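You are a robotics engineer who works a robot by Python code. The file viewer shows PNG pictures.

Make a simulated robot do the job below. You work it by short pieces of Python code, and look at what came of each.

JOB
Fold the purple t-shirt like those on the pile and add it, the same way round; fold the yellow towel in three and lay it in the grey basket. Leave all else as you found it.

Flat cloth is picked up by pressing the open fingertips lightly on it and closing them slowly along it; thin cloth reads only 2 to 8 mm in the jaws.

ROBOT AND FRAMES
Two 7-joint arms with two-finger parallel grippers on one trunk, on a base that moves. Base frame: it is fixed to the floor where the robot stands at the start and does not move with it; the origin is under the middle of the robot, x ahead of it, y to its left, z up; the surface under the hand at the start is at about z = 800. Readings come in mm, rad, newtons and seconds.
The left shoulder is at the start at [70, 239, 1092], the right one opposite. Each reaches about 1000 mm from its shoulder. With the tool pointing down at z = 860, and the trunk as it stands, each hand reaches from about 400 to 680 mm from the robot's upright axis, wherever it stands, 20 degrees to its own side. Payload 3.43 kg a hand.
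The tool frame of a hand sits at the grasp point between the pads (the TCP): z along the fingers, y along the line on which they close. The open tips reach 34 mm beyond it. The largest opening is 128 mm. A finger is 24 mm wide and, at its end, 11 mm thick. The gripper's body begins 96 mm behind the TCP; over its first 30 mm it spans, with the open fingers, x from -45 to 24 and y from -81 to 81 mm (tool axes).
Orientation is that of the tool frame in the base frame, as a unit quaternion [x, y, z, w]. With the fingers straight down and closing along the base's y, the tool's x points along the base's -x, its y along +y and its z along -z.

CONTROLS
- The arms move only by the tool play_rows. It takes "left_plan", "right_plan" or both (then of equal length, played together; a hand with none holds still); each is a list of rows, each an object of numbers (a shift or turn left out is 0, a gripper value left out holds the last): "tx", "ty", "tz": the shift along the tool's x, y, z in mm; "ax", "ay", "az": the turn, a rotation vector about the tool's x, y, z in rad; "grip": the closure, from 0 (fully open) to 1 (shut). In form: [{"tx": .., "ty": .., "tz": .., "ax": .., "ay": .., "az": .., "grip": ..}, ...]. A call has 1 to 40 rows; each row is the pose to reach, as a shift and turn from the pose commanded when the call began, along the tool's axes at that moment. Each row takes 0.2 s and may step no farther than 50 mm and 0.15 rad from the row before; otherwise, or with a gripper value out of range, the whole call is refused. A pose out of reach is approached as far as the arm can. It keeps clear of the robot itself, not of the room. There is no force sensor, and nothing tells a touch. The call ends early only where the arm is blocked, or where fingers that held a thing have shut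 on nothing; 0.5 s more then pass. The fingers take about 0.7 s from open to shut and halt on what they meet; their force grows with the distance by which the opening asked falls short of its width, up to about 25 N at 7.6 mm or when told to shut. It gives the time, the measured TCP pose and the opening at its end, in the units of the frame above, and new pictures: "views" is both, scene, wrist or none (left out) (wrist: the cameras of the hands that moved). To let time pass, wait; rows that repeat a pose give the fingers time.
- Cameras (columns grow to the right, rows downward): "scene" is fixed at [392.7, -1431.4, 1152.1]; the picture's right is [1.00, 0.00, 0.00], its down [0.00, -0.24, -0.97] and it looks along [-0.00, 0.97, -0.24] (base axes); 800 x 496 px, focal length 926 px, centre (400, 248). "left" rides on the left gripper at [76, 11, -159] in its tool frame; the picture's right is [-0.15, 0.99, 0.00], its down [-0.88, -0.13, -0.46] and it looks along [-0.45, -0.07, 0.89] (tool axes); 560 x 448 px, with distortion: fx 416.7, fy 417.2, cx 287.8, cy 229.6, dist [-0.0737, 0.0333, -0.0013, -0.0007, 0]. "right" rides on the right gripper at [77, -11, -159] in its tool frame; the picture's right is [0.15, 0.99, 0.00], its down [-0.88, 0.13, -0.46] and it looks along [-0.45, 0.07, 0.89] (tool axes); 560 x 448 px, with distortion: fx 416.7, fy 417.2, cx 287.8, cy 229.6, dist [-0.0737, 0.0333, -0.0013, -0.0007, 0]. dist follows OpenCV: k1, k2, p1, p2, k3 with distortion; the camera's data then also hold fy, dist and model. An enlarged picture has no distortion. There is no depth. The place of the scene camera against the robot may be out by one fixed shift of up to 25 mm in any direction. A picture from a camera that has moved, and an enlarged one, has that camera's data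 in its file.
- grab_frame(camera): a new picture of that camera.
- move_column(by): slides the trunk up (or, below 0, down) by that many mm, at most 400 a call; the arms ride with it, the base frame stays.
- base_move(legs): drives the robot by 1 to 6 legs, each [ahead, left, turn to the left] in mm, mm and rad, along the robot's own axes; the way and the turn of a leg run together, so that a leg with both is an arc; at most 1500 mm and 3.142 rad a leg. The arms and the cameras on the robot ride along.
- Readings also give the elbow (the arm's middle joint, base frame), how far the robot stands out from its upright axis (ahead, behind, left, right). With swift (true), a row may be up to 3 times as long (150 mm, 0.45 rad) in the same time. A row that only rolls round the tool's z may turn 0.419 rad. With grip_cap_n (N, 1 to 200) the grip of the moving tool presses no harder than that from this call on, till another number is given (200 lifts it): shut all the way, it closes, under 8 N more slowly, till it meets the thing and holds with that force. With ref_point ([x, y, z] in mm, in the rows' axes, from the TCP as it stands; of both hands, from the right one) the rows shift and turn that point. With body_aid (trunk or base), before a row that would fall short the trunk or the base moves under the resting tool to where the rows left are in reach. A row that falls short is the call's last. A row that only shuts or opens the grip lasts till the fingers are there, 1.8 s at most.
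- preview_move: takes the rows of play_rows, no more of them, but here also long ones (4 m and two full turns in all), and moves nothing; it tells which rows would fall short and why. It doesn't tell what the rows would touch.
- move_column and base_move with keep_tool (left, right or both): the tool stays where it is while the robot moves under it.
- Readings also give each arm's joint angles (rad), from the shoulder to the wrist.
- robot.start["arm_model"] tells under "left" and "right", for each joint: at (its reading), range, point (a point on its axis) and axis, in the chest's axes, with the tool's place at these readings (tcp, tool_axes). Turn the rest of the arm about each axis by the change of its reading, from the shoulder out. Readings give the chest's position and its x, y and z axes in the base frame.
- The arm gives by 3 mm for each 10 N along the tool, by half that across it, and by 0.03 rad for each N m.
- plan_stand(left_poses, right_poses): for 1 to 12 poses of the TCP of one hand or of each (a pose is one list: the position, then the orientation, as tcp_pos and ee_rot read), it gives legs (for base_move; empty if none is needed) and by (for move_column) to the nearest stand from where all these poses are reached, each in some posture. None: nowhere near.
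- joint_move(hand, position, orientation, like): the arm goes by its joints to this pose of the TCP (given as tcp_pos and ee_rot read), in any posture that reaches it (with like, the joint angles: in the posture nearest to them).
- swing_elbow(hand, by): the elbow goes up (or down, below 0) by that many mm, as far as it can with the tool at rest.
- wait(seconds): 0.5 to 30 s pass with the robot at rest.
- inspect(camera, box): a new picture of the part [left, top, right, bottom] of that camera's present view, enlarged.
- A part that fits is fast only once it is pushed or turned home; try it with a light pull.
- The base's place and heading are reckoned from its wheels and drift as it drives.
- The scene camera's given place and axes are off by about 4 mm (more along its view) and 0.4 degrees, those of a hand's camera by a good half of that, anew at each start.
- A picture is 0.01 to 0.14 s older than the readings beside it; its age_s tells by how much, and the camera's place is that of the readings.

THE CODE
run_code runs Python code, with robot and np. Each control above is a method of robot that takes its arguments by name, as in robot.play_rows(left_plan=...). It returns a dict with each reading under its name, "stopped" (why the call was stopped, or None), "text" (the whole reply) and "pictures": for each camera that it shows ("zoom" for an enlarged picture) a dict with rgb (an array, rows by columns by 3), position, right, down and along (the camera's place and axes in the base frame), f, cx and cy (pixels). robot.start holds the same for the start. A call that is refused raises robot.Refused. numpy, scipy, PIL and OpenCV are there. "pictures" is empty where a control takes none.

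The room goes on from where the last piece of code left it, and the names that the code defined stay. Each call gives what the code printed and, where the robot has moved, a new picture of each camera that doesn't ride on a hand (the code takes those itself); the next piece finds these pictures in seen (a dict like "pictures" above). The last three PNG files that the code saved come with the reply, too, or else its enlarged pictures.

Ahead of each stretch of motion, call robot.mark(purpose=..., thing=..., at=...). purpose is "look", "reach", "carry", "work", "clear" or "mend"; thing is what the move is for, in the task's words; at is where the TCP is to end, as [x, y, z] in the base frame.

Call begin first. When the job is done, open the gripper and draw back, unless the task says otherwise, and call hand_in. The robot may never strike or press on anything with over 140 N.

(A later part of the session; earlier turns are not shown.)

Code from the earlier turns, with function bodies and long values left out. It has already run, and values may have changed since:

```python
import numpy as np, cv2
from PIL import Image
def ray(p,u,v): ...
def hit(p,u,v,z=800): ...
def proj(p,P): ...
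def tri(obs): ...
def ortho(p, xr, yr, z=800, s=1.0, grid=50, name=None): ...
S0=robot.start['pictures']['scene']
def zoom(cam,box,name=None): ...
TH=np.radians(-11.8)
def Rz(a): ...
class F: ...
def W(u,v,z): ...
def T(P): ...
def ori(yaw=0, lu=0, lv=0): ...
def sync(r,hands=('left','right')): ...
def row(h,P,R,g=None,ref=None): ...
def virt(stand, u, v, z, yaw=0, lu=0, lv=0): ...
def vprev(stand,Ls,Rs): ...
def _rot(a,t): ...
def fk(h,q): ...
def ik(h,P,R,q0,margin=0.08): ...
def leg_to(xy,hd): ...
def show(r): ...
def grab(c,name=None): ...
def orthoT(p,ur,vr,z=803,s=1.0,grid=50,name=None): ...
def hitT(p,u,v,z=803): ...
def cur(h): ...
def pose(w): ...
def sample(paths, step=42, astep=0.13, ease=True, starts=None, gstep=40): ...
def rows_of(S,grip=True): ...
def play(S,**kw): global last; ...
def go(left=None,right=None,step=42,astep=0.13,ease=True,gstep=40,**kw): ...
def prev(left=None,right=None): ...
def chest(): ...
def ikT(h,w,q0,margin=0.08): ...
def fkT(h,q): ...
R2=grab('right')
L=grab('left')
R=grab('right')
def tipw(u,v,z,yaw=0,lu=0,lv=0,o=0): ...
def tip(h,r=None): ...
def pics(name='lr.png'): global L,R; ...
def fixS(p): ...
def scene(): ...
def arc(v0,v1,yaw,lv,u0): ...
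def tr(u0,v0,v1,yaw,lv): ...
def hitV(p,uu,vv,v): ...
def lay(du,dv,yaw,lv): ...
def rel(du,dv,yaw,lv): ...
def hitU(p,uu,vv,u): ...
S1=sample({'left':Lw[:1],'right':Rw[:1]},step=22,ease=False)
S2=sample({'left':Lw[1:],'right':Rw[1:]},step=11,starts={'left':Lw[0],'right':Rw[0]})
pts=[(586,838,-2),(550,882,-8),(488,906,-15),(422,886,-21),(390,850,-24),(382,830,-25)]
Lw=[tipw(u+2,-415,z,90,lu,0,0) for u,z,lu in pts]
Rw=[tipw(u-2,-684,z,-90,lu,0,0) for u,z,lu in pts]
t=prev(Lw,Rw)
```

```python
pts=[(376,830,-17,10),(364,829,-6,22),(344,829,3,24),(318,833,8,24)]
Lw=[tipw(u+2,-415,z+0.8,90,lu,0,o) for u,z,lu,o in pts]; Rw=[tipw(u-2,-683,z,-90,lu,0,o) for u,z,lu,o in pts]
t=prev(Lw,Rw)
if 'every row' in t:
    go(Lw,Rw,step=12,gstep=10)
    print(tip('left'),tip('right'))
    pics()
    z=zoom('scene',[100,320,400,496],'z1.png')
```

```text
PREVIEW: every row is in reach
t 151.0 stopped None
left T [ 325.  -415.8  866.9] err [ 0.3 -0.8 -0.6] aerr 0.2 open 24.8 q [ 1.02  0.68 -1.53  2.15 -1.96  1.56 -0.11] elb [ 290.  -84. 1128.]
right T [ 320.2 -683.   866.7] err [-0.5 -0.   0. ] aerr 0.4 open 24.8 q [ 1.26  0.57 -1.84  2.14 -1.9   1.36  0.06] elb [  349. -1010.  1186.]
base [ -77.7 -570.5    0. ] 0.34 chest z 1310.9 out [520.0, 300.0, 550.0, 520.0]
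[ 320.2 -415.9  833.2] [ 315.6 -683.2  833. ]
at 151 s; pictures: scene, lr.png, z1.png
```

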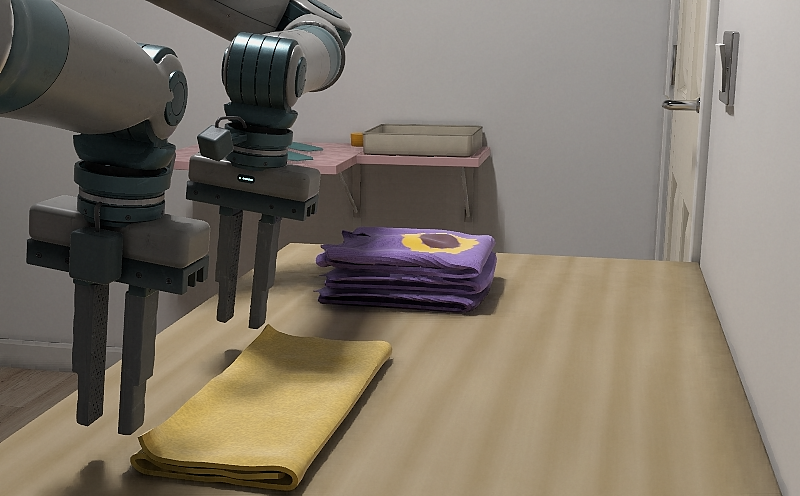

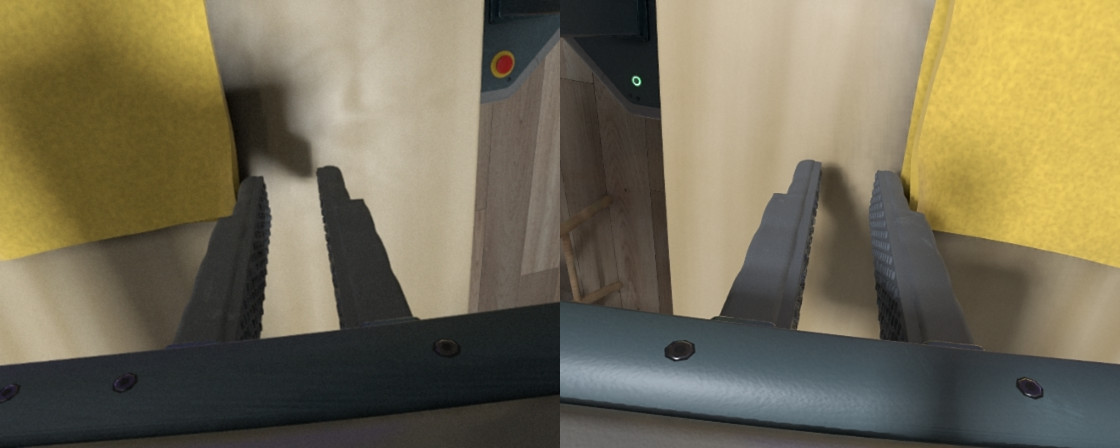

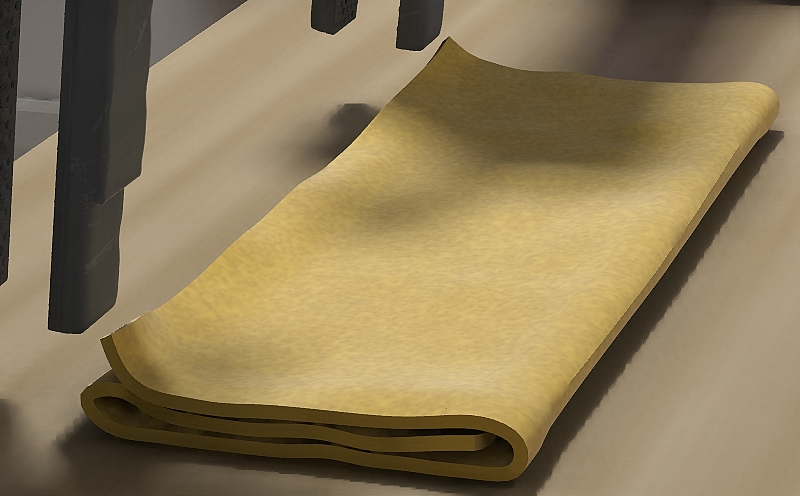

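```python
Rw0=R
z=zoom('right',[0,0,200,330],'z1.png')
for px in [(5,225),(50,200),(20,300),(62,287),(0,38),(48,105),(100,118)]:
    print(px,[hitT(R,*px,z=zz).round()[:2].tolist() for zz in (0,200,400)])
print(T(R['position']))
Image.fromarray(np.hstack([orthoT(R,(-500,400),(-1700,-500),z=0,s=0.6,grid=100),orthoT(R2,(-500,400),(-1700,-500),z=0,s=0.6,grid=100)])).save('o.png')
```

```text
(5, 225) [[-617.0, -1306.0], [-432.0, -1169.0], [-247.0, -1032.0]]
(50, 200) [[-447.0, -1185.0], [-295.0, -1072.0], [-143.0, -959.0]]
(20, 300) [[-615.0, -1601.0], [-430.0, -1407.0], [-246.0, -1213.0]]
(62, 287) [[-444.0, -1502.0], [-293.0, -1327.0], [-142.0, -1152.0]]
(0, 38) [[-535.0, -750.0], [-366.0, -722.0], [-197.0, -694.0]]
(48, 105) [[-419.0, -901.0], [-273.0, -843.0], [-127.0, -786.0]]
(100, 118) [[-271.0, -911.0], [-153.0, -852.0], [-36.0, -792.0]]
[ 331.17767942 -605.77712457 1025.1       ]
at 151 s; pictures: z1.png, o.png
```

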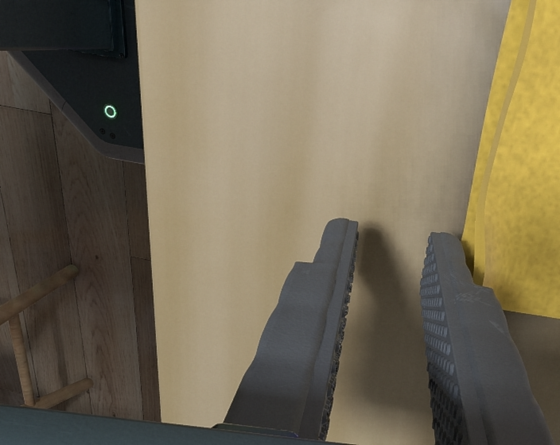

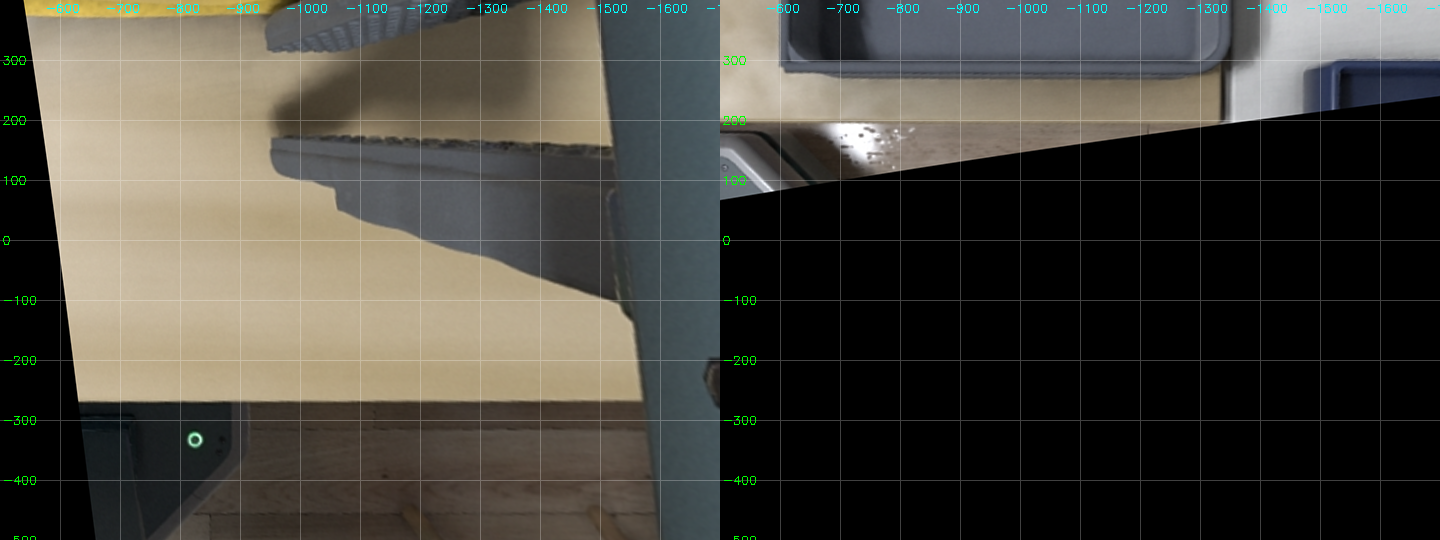

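```python
robot.mark(purpose='reach',thing='folded yellow towel, far fold',at=[float(a) for a in W(468,-678,839)])
Lw=[tipw(335,-417,868,90,8,0,30),tipw(430,-422,875,90,10,0,40),tipw(462,-424,842,90,11,0,42),tipw(462,-424,805,90,11,0,42)]
Rw=[tipw(331,-682,868,-90,8,0,30),tipw(430,-680,875,-90,10,0,40),tipw(464,-679,842,-90,11,0,42),tipw(464,-679,804.5,-90,11,0,42)]
S1=sample({'left':Lw[:3],'right':Rw[:3]},step=32)
S2=sample({'left':Lw[3:],'right':Rw[3:]},step=11,starts={'left':Lw[2],'right':Rw[2]})
play({h:np.vstack([S1[h],S2[h]]) for h in S1})
print(tip('left'),tip('right'))
pics()
z=zoom('scene',[120,390,340,496],'z1.png')
```

```text
t 153.7 stopped None
left T [ 468.9 -425.   840.5] err [ 0.4 -1.   2.1] aerr 0.2 open 41.6 q [ 1.09  0.52 -1.48  1.61 -1.83  1.52 -0.49] elb [ 332. -143. 1134.]
right T [ 470.1 -679.5  840. ] err [-0.4 -0.5  2.1] aerr 0.2 open 40.9 q [ 1.27  0.46 -1.77  1.59 -1.68  1.33 -0.41] elb [ 371. -964. 1187.]
base [ -77.7 -570.5    0. ] 0.34 chest z 1312.0 out [650.0, 300.0, 500.0, 480.0]
[ 462.4 -425.1  807.1] [ 463.5 -679.6  806.6]
at 154 s; pictures: scene, lr.png, z1.png
```

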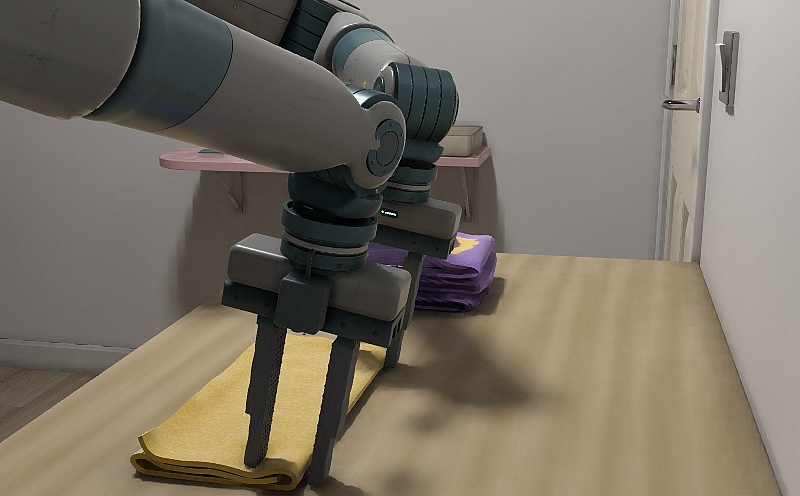

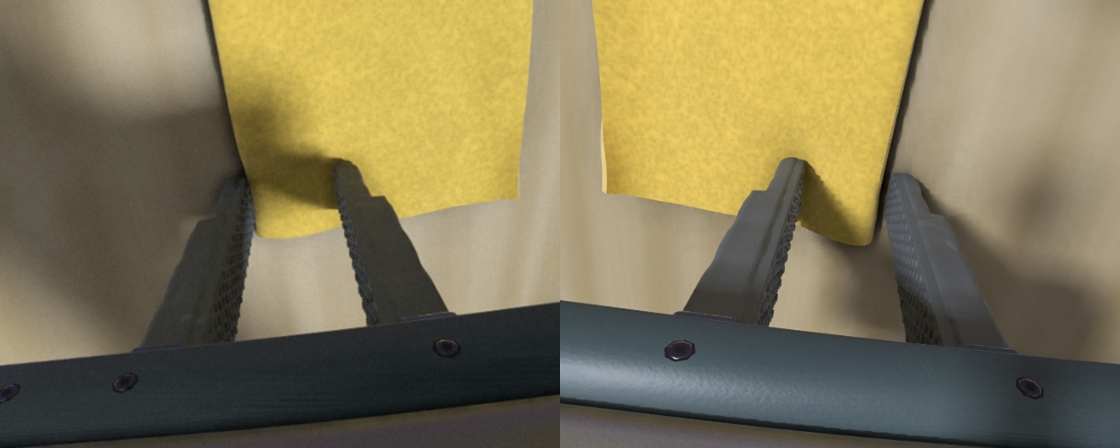

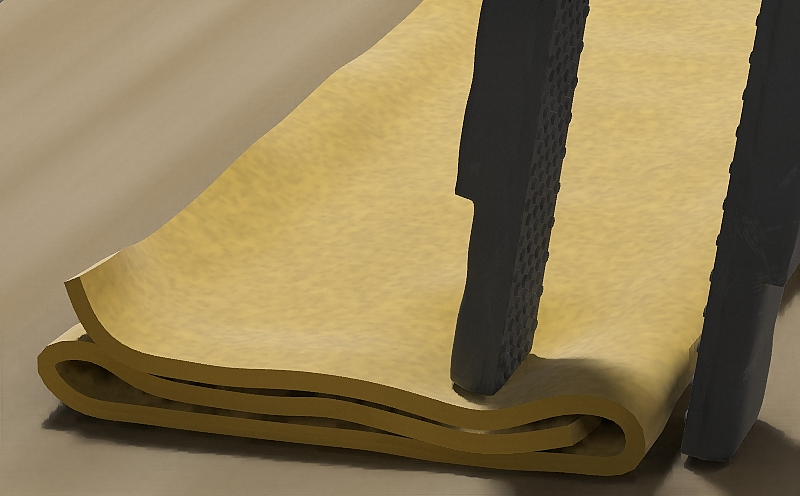

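```python
go([tipw(455,-424,805.5,90,14,0,26),tipw(448,-424,806.5,90,19,0,12),tipw(447,-424,806.5,90,20,0,0)],[tipw(457,-679,805,-90,14,0,26),tipw(450,-679,806,-90,19,0,12),tipw(449,-679,806,-90,20,0,0)],gstep=6.5,ease=False)
print(tip('left'),tip('right'))
pics()
z=zoom('scene',[120,390,340,496],'z1.png')
```

```text
t 155.6 stopped None
left T [ 459.9 -425.3  839.4] err [ 1.3 -1.3  1. ] aerr 0.5 open 12.2 q [ 1.09  0.48 -1.48  1.5  -1.7   1.59 -0.56] elb [ 338. -158. 1131.]
right T [ 462.1 -678.5  840.2] err [1.5 0.5 2.3] aerr 0.1 open 10.5 q [ 1.25  0.42 -1.74  1.47 -1.53  1.41 -0.52] elb [ 374. -952. 1180.]
base [ -77.7 -570.5    0. ] 0.46 chest z 1311.8 out [680.0, 300.0, 480.0, 460.0]
[ 448.4 -425.3  807.4] [ 450.5 -678.5  808.2]
at 156 s; pictures: scene, lr.png, z1.png
```

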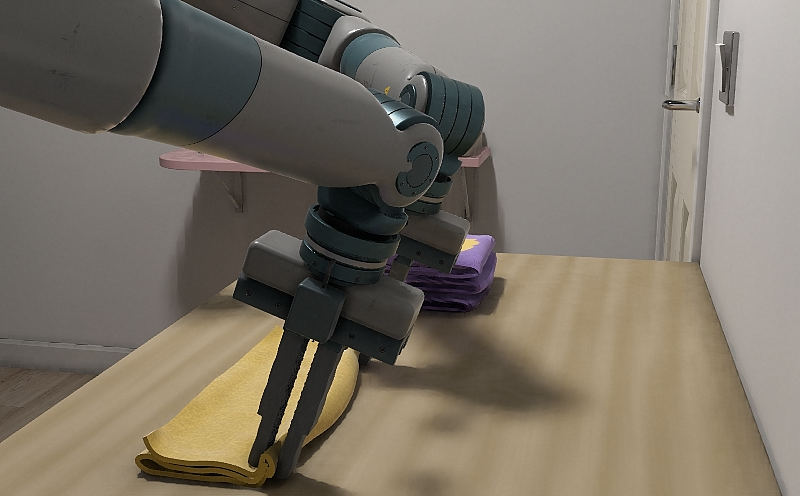

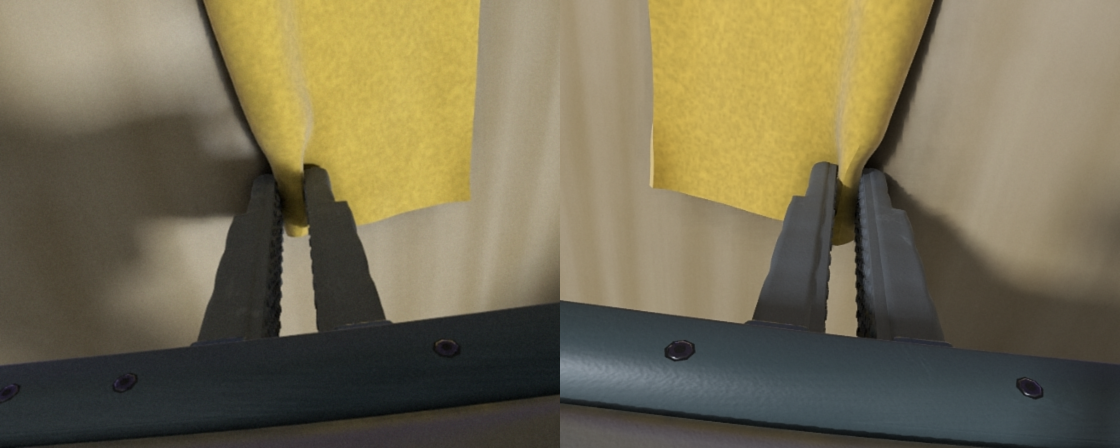

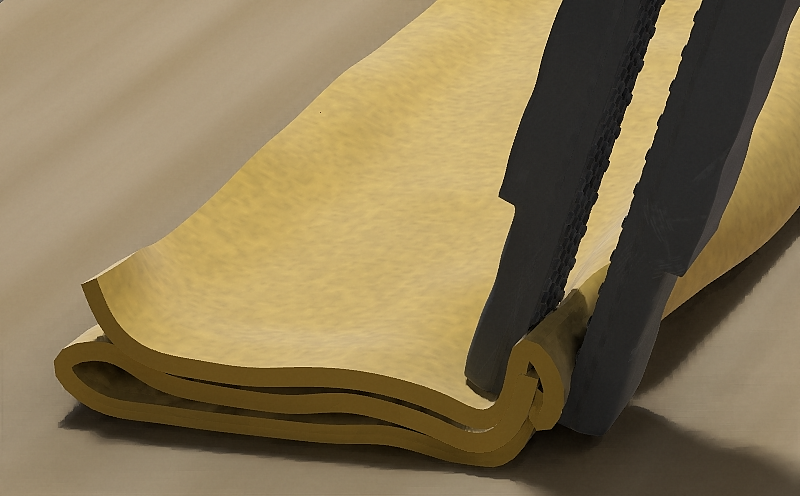

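```python
def pair(cu,cv,z,phi,lean,o=0,half=127.0):
    c,s=np.cos(np.radians(phi)),np.sin(np.radians(phi))
    dl=np.array([-1*c-half*s,-1*s+half*c])
    return tipw(cu+dl[0],cv+dl[1],z,90+phi,lean*c,lean*s,o),tipw(cu-dl[0],cv-dl[1],z,-90+phi,lean*c,lean*s,o)
def pairs(lst):
    P=[pair(*a) for a in lst]; return [p[0] for p in P],[p[1] for p in P]
Lw,Rw=pairs([(437,-551.5,860,0,18),(420,-556,930,0,12),(425,-575,1000,6,8)])
t=prev(Lw,Rw)
if 'every row' in t:
    robot.mark(purpose='carry',thing='folded yellow towel into the grey basket',at=[float(a) for a in W(597,-960,845)])
    go(Lw,Rw,step=26)
    print(tip('left'),tip('right'))
    pics()
    z=zoom('scene',[130,130,450,400],'z1.png')
```

```text
PREVIEW: every row is in reach
t 158.6 stopped None
left T [ 415.8 -449.3 1033.1] err [ 0.3 -1.  -0.6] aerr 0.2 open 12.2 q [ 1.31  0.57 -1.36  2.01 -1.6   1.74 -0.04] elb [ 355. -123. 1223.]
right T [ 443.6 -700.3 1032.8] err [-0.4  0.4 -0.9] aerr 0.4 open 9.4 q [ 1.54  0.59 -1.65  1.93 -1.5   1.53 -0.33] elb [  366. -1018.  1298.]
base [ -77.7 -570.5    0. ] 0.34 chest z 1311.6 out [610.0, 300.0, 520.0, 520.0]
[ 411.1 -449.7  999.4] [ 438.7 -700.7  999.1]
at 160 s; pictures: scene, lr.png, z1.png
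```

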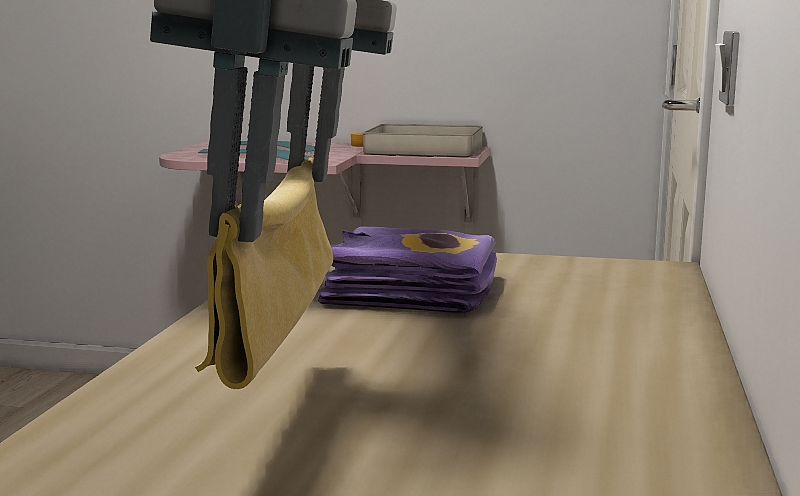

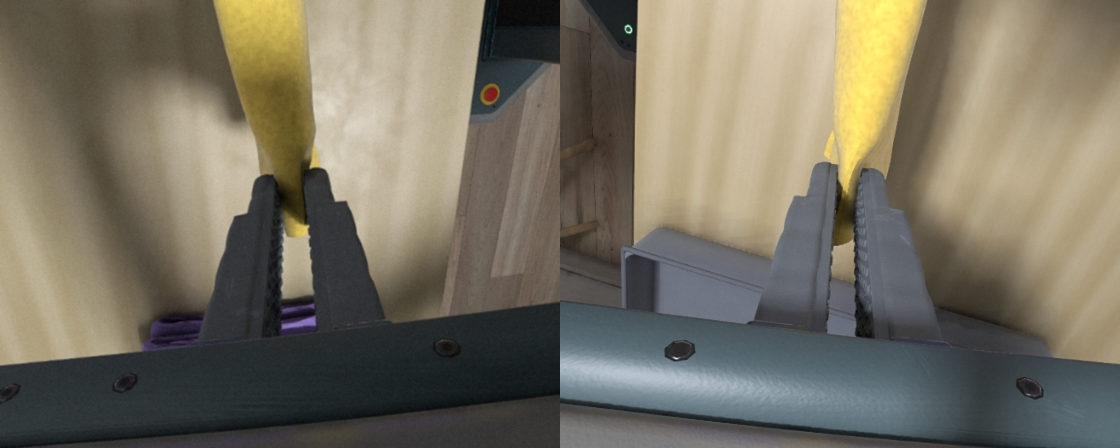

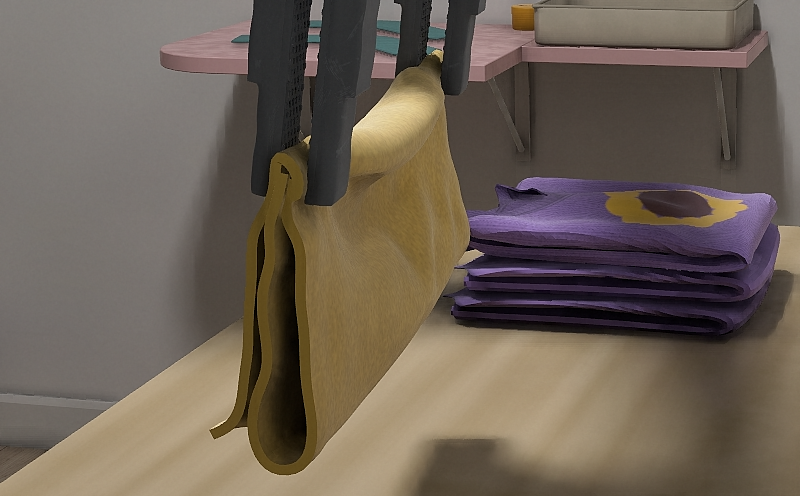

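```python
S=scene(); b=hitV(S,236,388,-722); print('bottom',b)
if b[2]>872:
    last=robot.base_move(legs=[leg_to(W(-78,-800,0),TH)]); sync(last); show(last)
    pics()
    Lw,Rw=pairs([(450,-880,1012,35,8),(468,-980,1012,70,6),(470,-1045,1005,90,5),(470,-1050,928,90,8),(470,-1010,875,90,14),(470,-965,812,90,20)])
    prev(Lw,Rw)
    Image.fromarray(orthoT(R,(150,750),(-1200,-800),z=858,s=1.6,grid=50)).save('o.png')
```

```text
bottom [ 439.4 -722.   887.6]
t 162.4 stopped None
left T [ 417.4 -682.7 1033.2] err [0. 0. 0.] aerr 0.0 open 12.2 q [ 1.31  0.57 -1.36  2.01 -1.6   1.74 -0.04] elb [ 358. -355. 1223.]
right T [ 444.  -933.8 1032.4] err [0. 0. 0.] aerr 0.0 open 9.4 q [ 1.54  0.59 -1.65  1.93 -1.5   1.53 -0.33] elb [  364. -1249.  1298.]
base [ -83.8 -801.8    0. ] 0.34 chest z 1311.6 out [610.0, 300.0, 510.0, 520.0]
PREVIEW: every row is in reach
at 163 s; pictures: scene, lr.png, o.png
```

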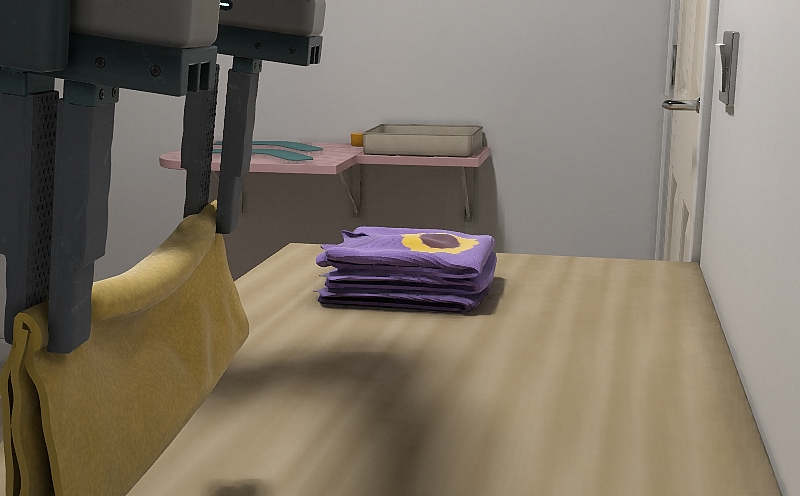

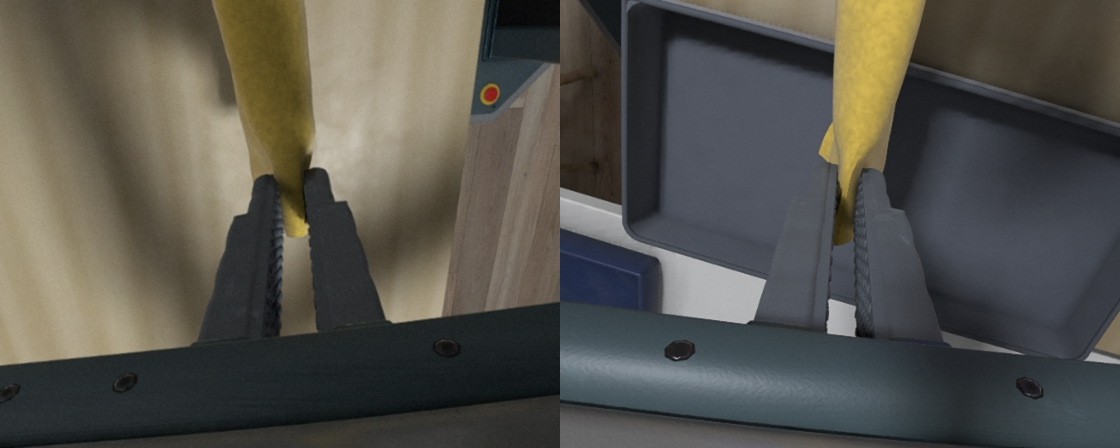

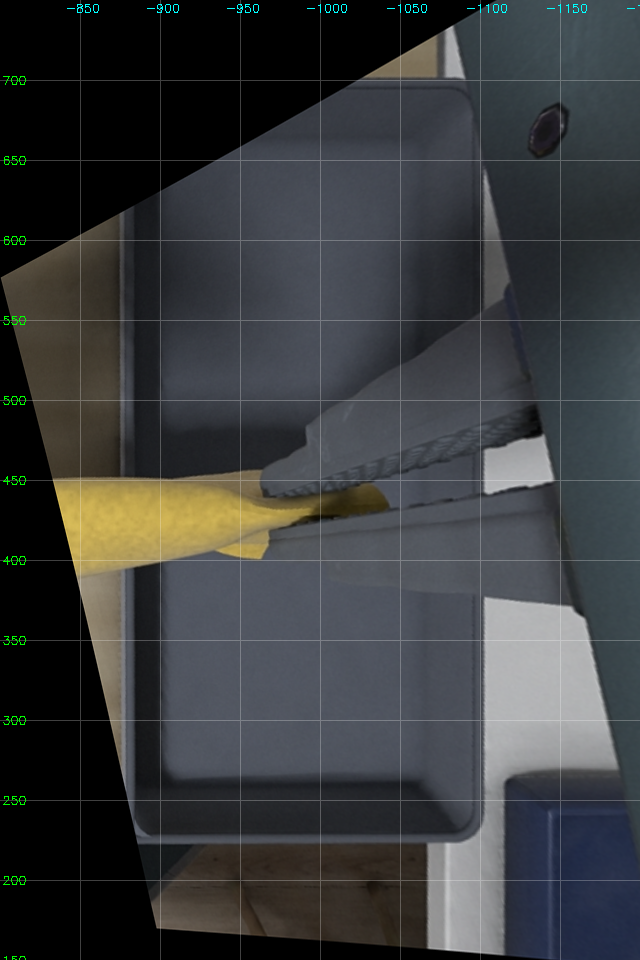

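```python
Lw,Rw=pairs([(448,-880,1006,35,8),(462,-975,1006,70,6),(464,-1040,985,90,5),(464,-1050,925,90,8)])
L2w,R2w=pairs([(464,-1025,888,90,12),(464,-988,850,90,17)])
t=prev(Lw+L2w,Rw+R2w)
if 'every row' in t:
    S1=sample({'left':Lw,'right':Rw},step=30,astep=0.11,ease=False)
    S2=sample({'left':L2w,'right':R2w},step=15,starts={'left':Lw[-1],'right':Rw[-1]})
    play({h:np.vstack([S1[h],S2[h]]) for h in S1})
    print(tip('left'),tip('right'))
    pics()
    Image.fromarray(np.hstack([orthoT(L,(200,720),(-1130,-850),z=815,s=1.8,grid=50),orthoT(R,(200,720),(-1130,-850),z=815,s=1.8,grid=50)])).save('o.png')
```

```text
PREVIEW: every row is in reach
t 168.9 stopped None
left T [ 336.8 -977.8  882.8] err [-0.2  1.3  0.3] aerr 0.3 open 10.8 q [ 1.04  0.04 -1.56  1.82 -2.15  1.38  1.74] elb [ 360. -570. 1091.]
right T [ 590.5 -975.7  882.7] err [-0.5  1.4  0.2] aerr 0.1 open 9.4 q [ 1.39  0.37 -1.82  1.35 -1.83  1.48 -2.08] elb [  395. -1161.  1228.]
base [ -83.9 -801.6    0. ] 0.34 chest z 1308.9 out [720.0, 300.0, 310.0, 450.0]
[ 336.7 -987.9  850.3] [ 590.5 -985.5  850.2]
at 169 s; pictures: scene, lr.png, o.png
```

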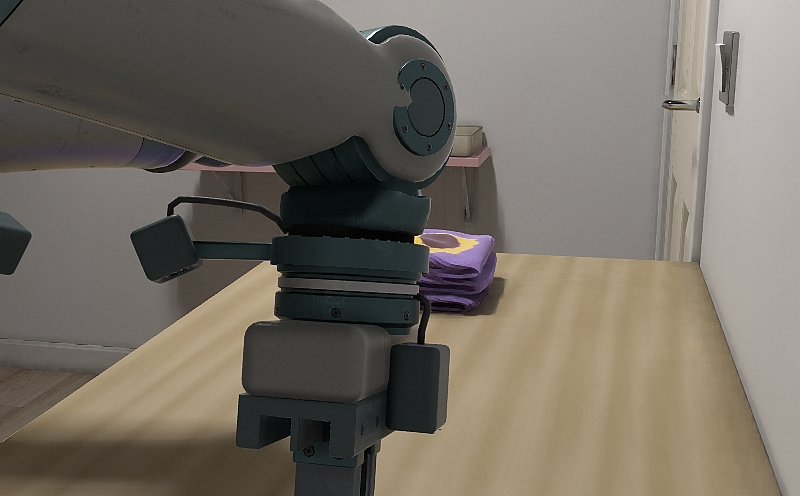

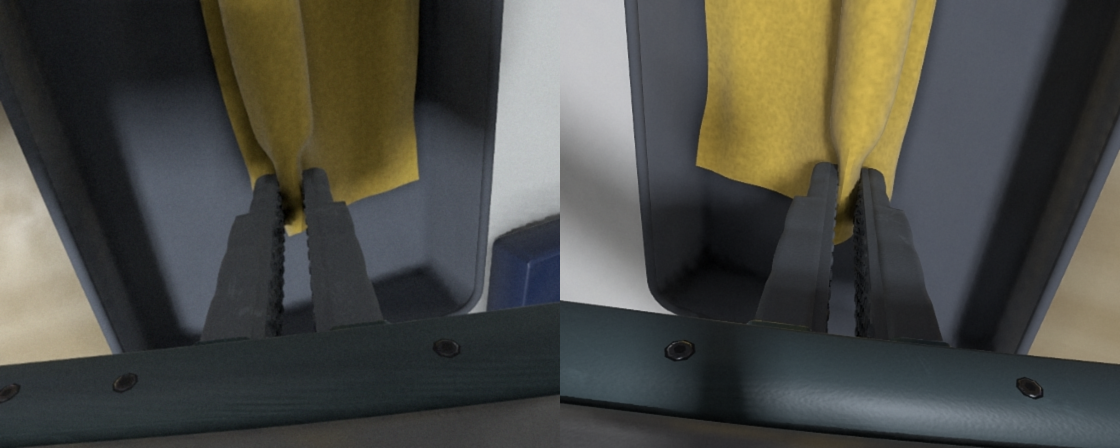

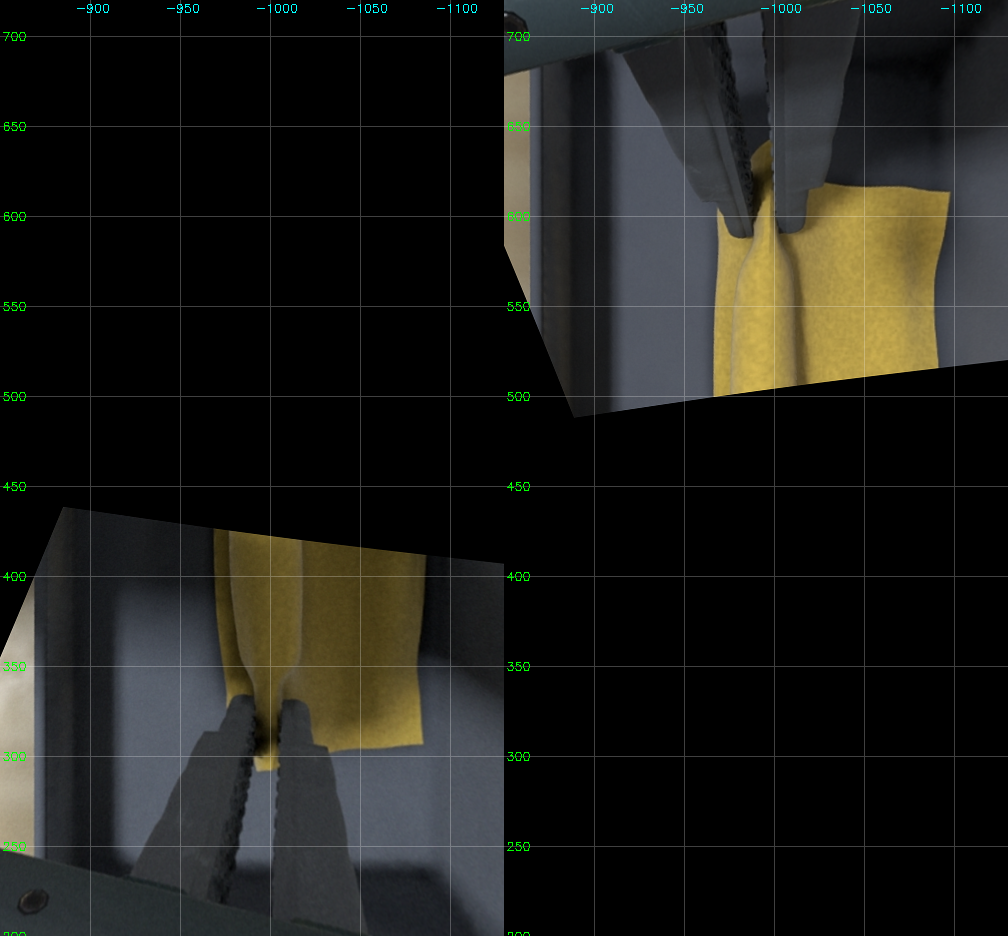

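```python
Lw,Rw=pairs([(464,-965,840,90,20),(464,-949,828,90,22),(464,-947,817,90,22)])
go(Lw,Rw,step=10)
print(tip('left'),tip('right'))
pics()
Image.fromarray(np.hstack([orthoT(L,(230,450),(-1130,-850),z=815,s=2.6,grid=20),orthoT(R,(480,700),(-1130,-850),z=815,s=2.6,grid=20)])).save('o.png')
```

```text
t 170.6 stopped None
left T [ 336.8 -932.9  850. ] err [-0.2  2.3  1.5] aerr 0.3 open 10.8 q [ 0.96  0.2  -1.58  1.89 -2.22  1.25  1.68] elb [ 341. -506. 1069.]
right T [ 591.1 -930.5  850.4] err [0.1 2.8 1.9] aerr 0.2 open 9.4 q [ 1.34  0.2  -1.86  1.19 -1.86  1.51 -2.05] elb [  404. -1092.  1205.]
base [ -83.9 -801.6    0. ] 0.34 chest z 1312.3 out [720.0, 300.0, 350.0, 380.0]
[ 336.9 -945.8  818.5] [ 591.  -943.3  818.9]
at 171 s; pictures: scene, lr.png, o.png
```

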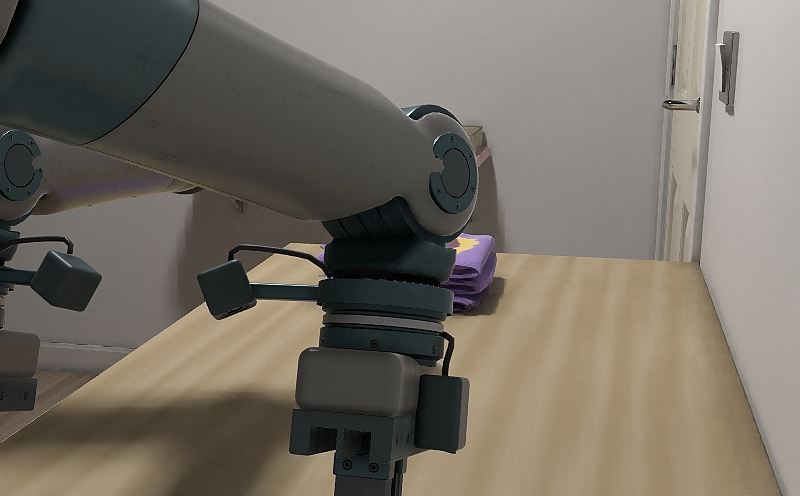

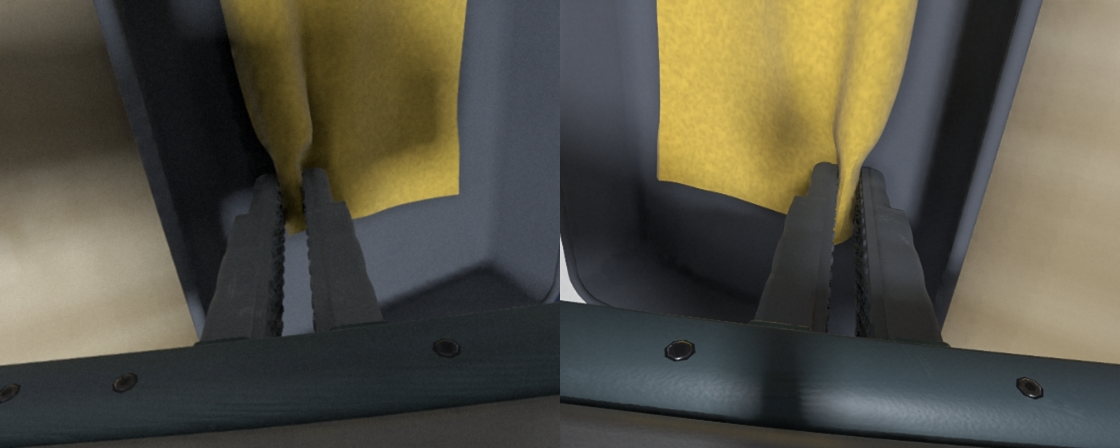

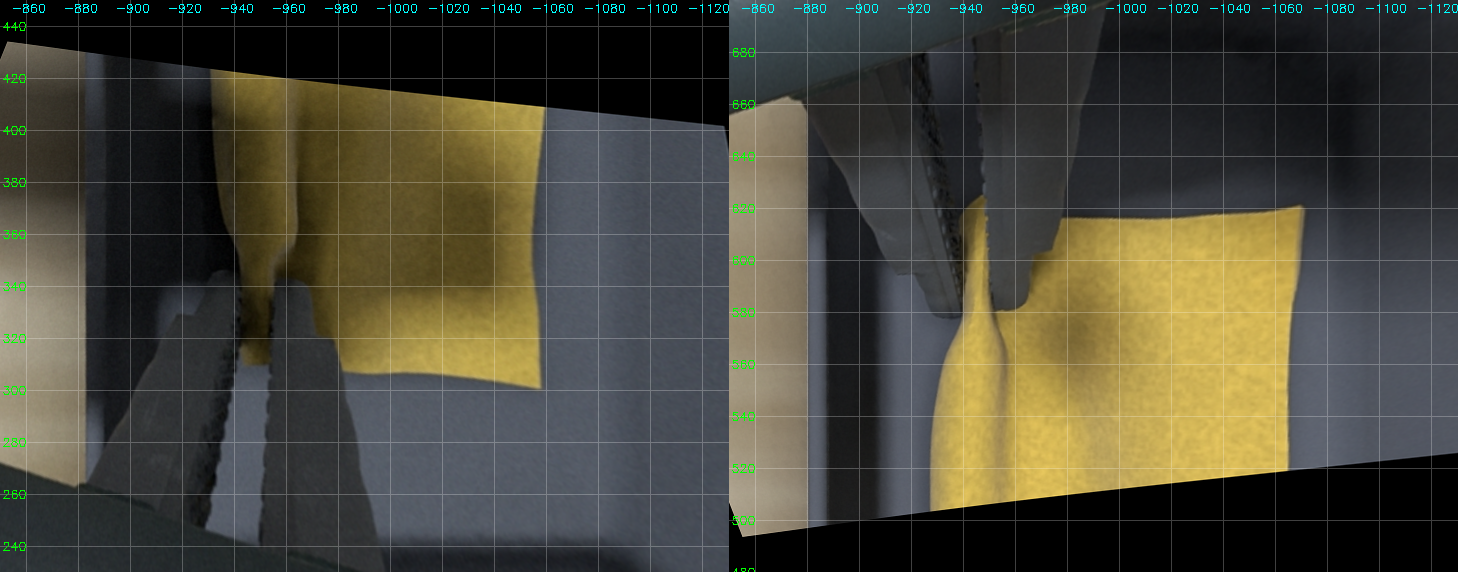

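```python
robot.mark(purpose='clear',thing='folded yellow towel in the grey basket',at=[float(a) for a in W(591,-960,990)])
Lw,Rw=pairs([(464,-943,823,90,13,22),(464,-935,830,90,5,27),(464,-934,848,90,3,27)])
go(Lw,Rw,step=9,gstep=9,ease=False)
pics('lr0.png')
if not last['stopped']:
    Lw=[tipw(337,-940,885,180,0,0,36),tipw(345,-965,945,172,0,0,80)]
    Rw=[tipw(591,-940,885,0,0,0,36),tipw(590,-975,945,0,0,0,80)]
    go(Lw,Rw,step=28,gstep=25)
    pics()
    Image.fromarray(np.hstack([orthoT(L,(200,720),(-1130,-850),z=820,s=1.8,grid=50),orthoT(R,(200,720),(-1130,-850),z=820,s=1.8,grid=50)])).save('o.png')
```

```text
t 172.7 stopped None
left T [ 336.  -931.8  881.9] err [-1.   1.4 -0.1] aerr 0.2 open 26.6 q [ 1.09  0.02 -1.61  1.8  -2.07  1.58  1.78] elb [ 371. -581. 1114.]
right T [ 591.  -929.9  882.7] err [0.  1.3 0.7] aerr 0.2 open 26.9 q [ 1.35  0.4  -1.72  1.37 -1.76  1.34 -2.12] elb [  387. -1173.  1217.]
base [ -83.9 -801.6    0. ] 0.34 chest z 1312.1 out [720.0, 300.0, 300.0, 460.0]
t 174.3 stopped None
left T [ 344.6 -963.2  980. ] err [-0.4  1.8  1. ] aerr 0.3 open 79.8 q [ 1.24 -0.09 -1.51  1.76 -1.88  1.72  1.68] elb [ 392. -630. 1178.]
right T [ 590.1 -973.   979.3] err [0.1 2.  0.3] aerr 0.3 open 80.1 q [ 1.46  0.55 -1.65  1.52 -1.66  1.43 -2.15] elb [  373. -1231.  1268.]
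base [ -83.9 -801.6    0. ] 0.34 chest z 1312.1 out [720.0, 300.0, 300.0, 510.0]
at 174 s; pictures: scene, lr0.png, lr.png, o.png
```

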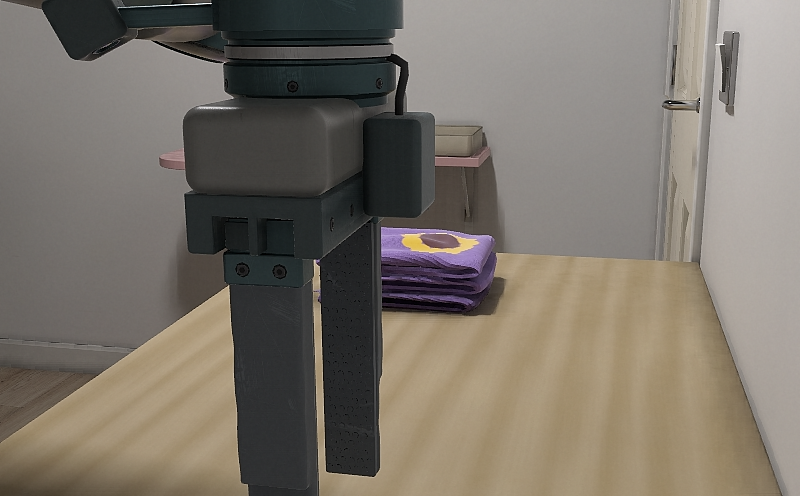

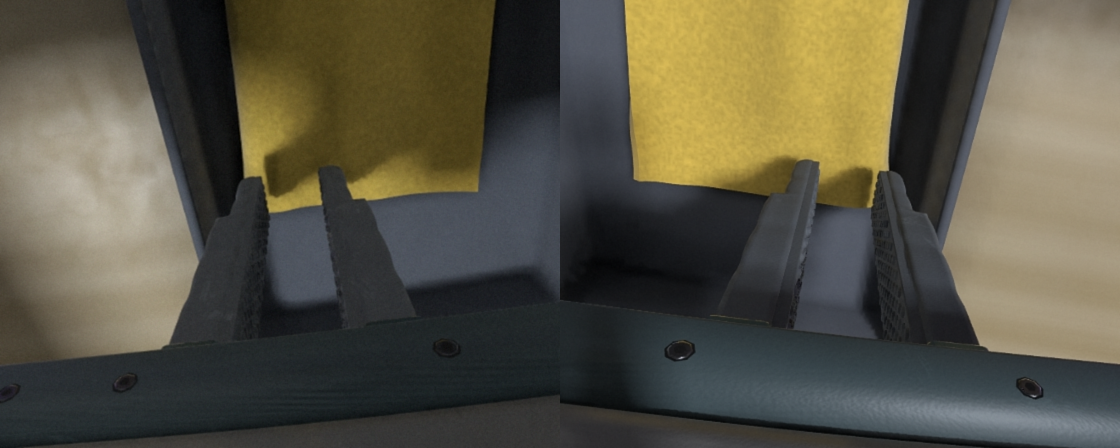

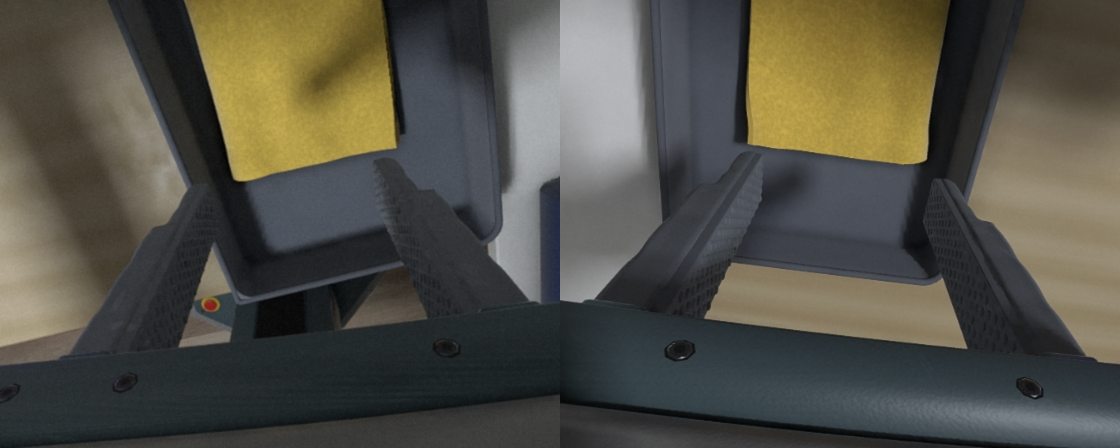

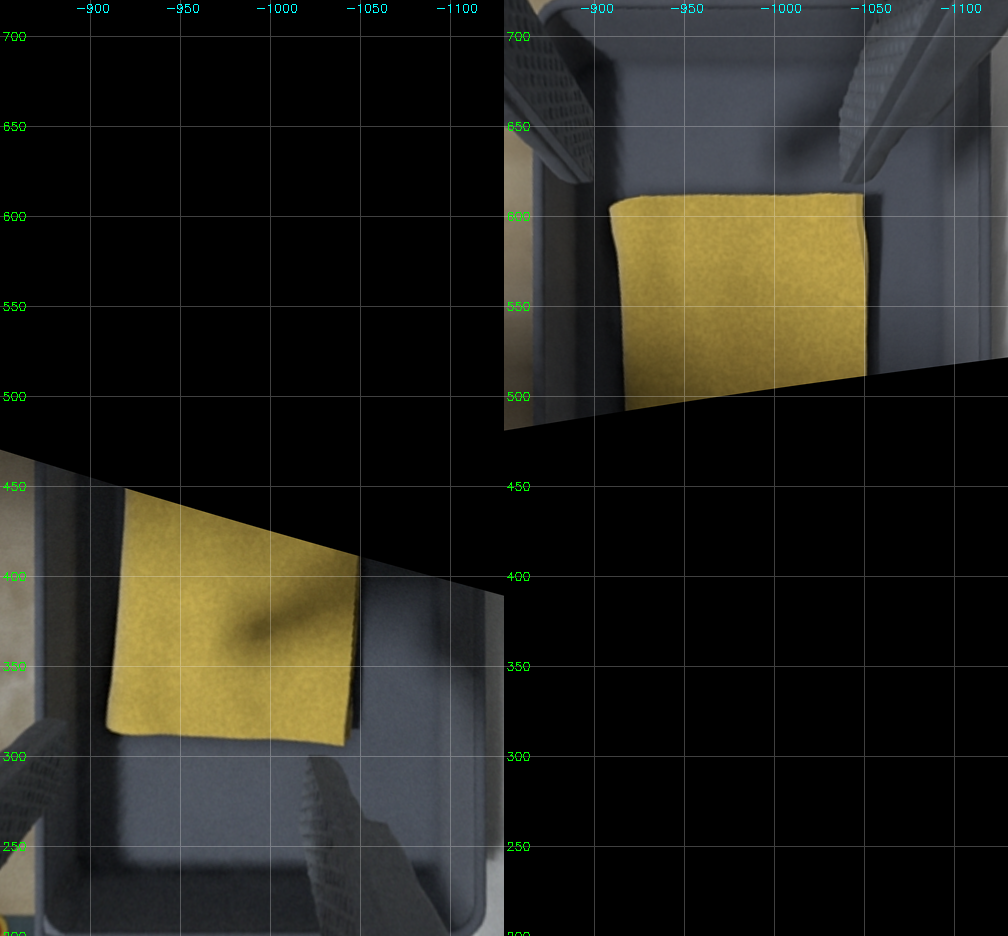

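```python
Ra,La=R,L
Lw=[[420,-720,1050,125,0,0,128]]; Rw=[[385,-1075,1040,10,0,-6,128]]
t=prev(Lw,Rw)
if 'every row' in t:
    robot.mark(purpose='clear',thing='grey basket',at=[float(a) for a in W(385,-1075,1040)])
    go([[375,-850,1025,150,0,0,110]]+Lw,[[500,-1040,1020,5,0,-3,110]]+Rw,step=36,gstep=25)
    pics()
    Zb=zoom('right',[230,40,520,340],'z1.png')
    z=zoom('scene',[300,205,520,335],'z2.png')
```

```text
PREVIEW: every row is in reach
t 176.7 stopped None
left T [ 420.3 -718.4 1050.2] err [0.3 1.6 0.2] aerr 0.3 open 126.7 q [ 1.38  0.49 -1.42  2.06 -1.69  1.7   0.59] elb [ 376. -383. 1247.]
right T [  385.  -1073.5  1040.8] err [-0.   1.5  0.8] aerr 0.2 open 127.0 q [ 1.49  1.07 -1.59  2.26 -1.62  1.43 -2.13] elb [  225. -1396.  1297.]
base [ -83.9 -801.6    0. ] 0.34 chest z 1315.9 out [570.0, 300.0, 480.0, 670.0]
at 177 s; pictures: scene, lr.png, z1.png, z2.png
```

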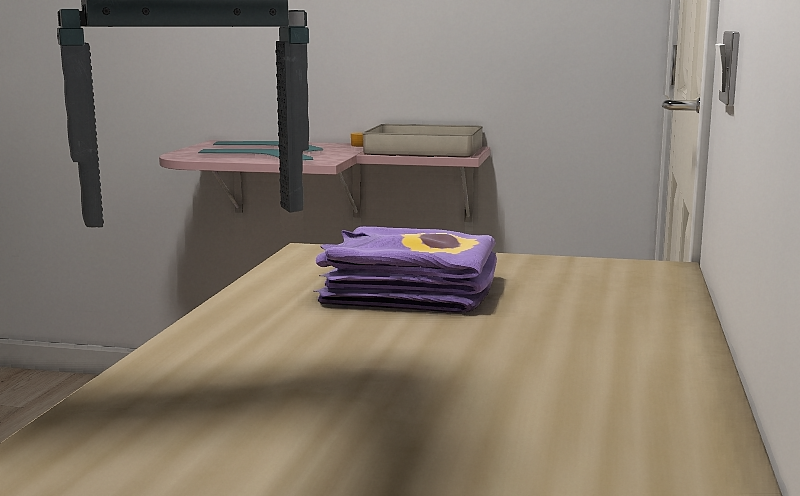

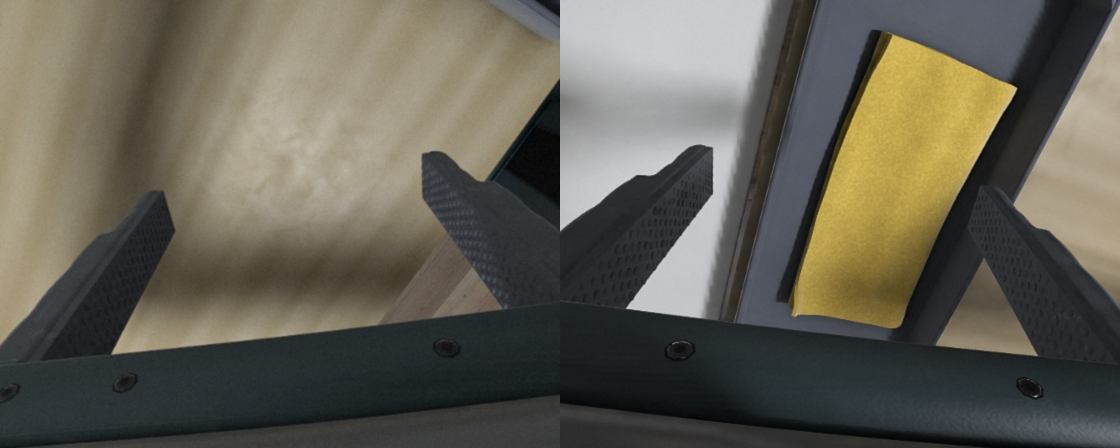

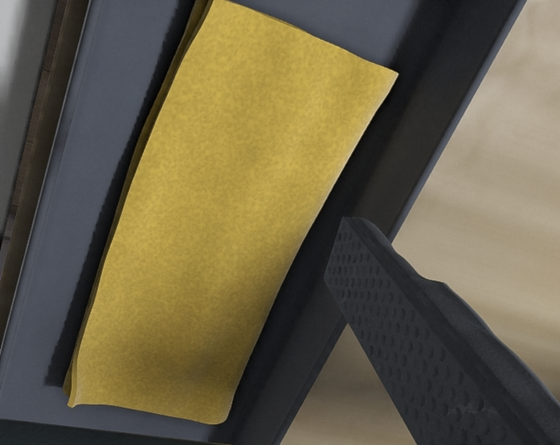

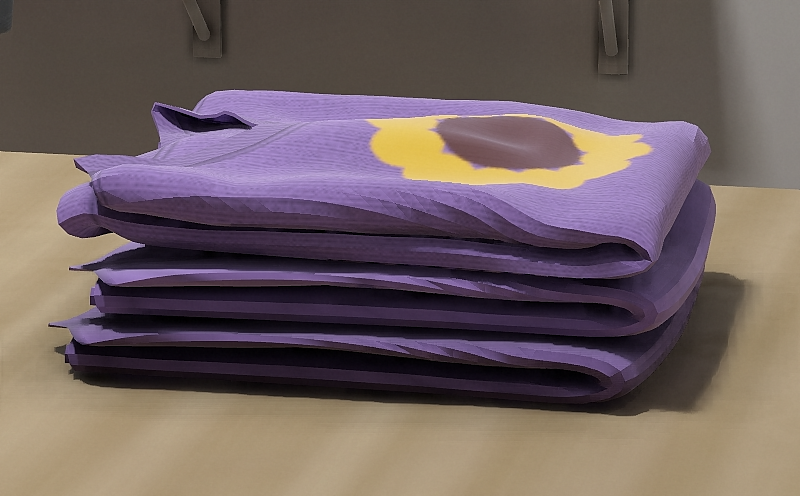

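```python
z=zoom('scene',[305,220,395,310],'z1.png')
S=grab('scene')
Image.fromarray(cv2.resize(np.vstack([S0['rgb'][20:330,280:780],S['rgb'][20:330,280:780]]),None,fx=2,fy=2,interpolation=cv2.INTER_CUBIC)).save('cmp.png')
Image.fromarray(orthoT(R,(200,720),(-1130,-850),z=822,s=1.8,grid=50)).save('o.png')
```

```text
at 177 s; pictures: z1.png, cmp.png, o.png
```

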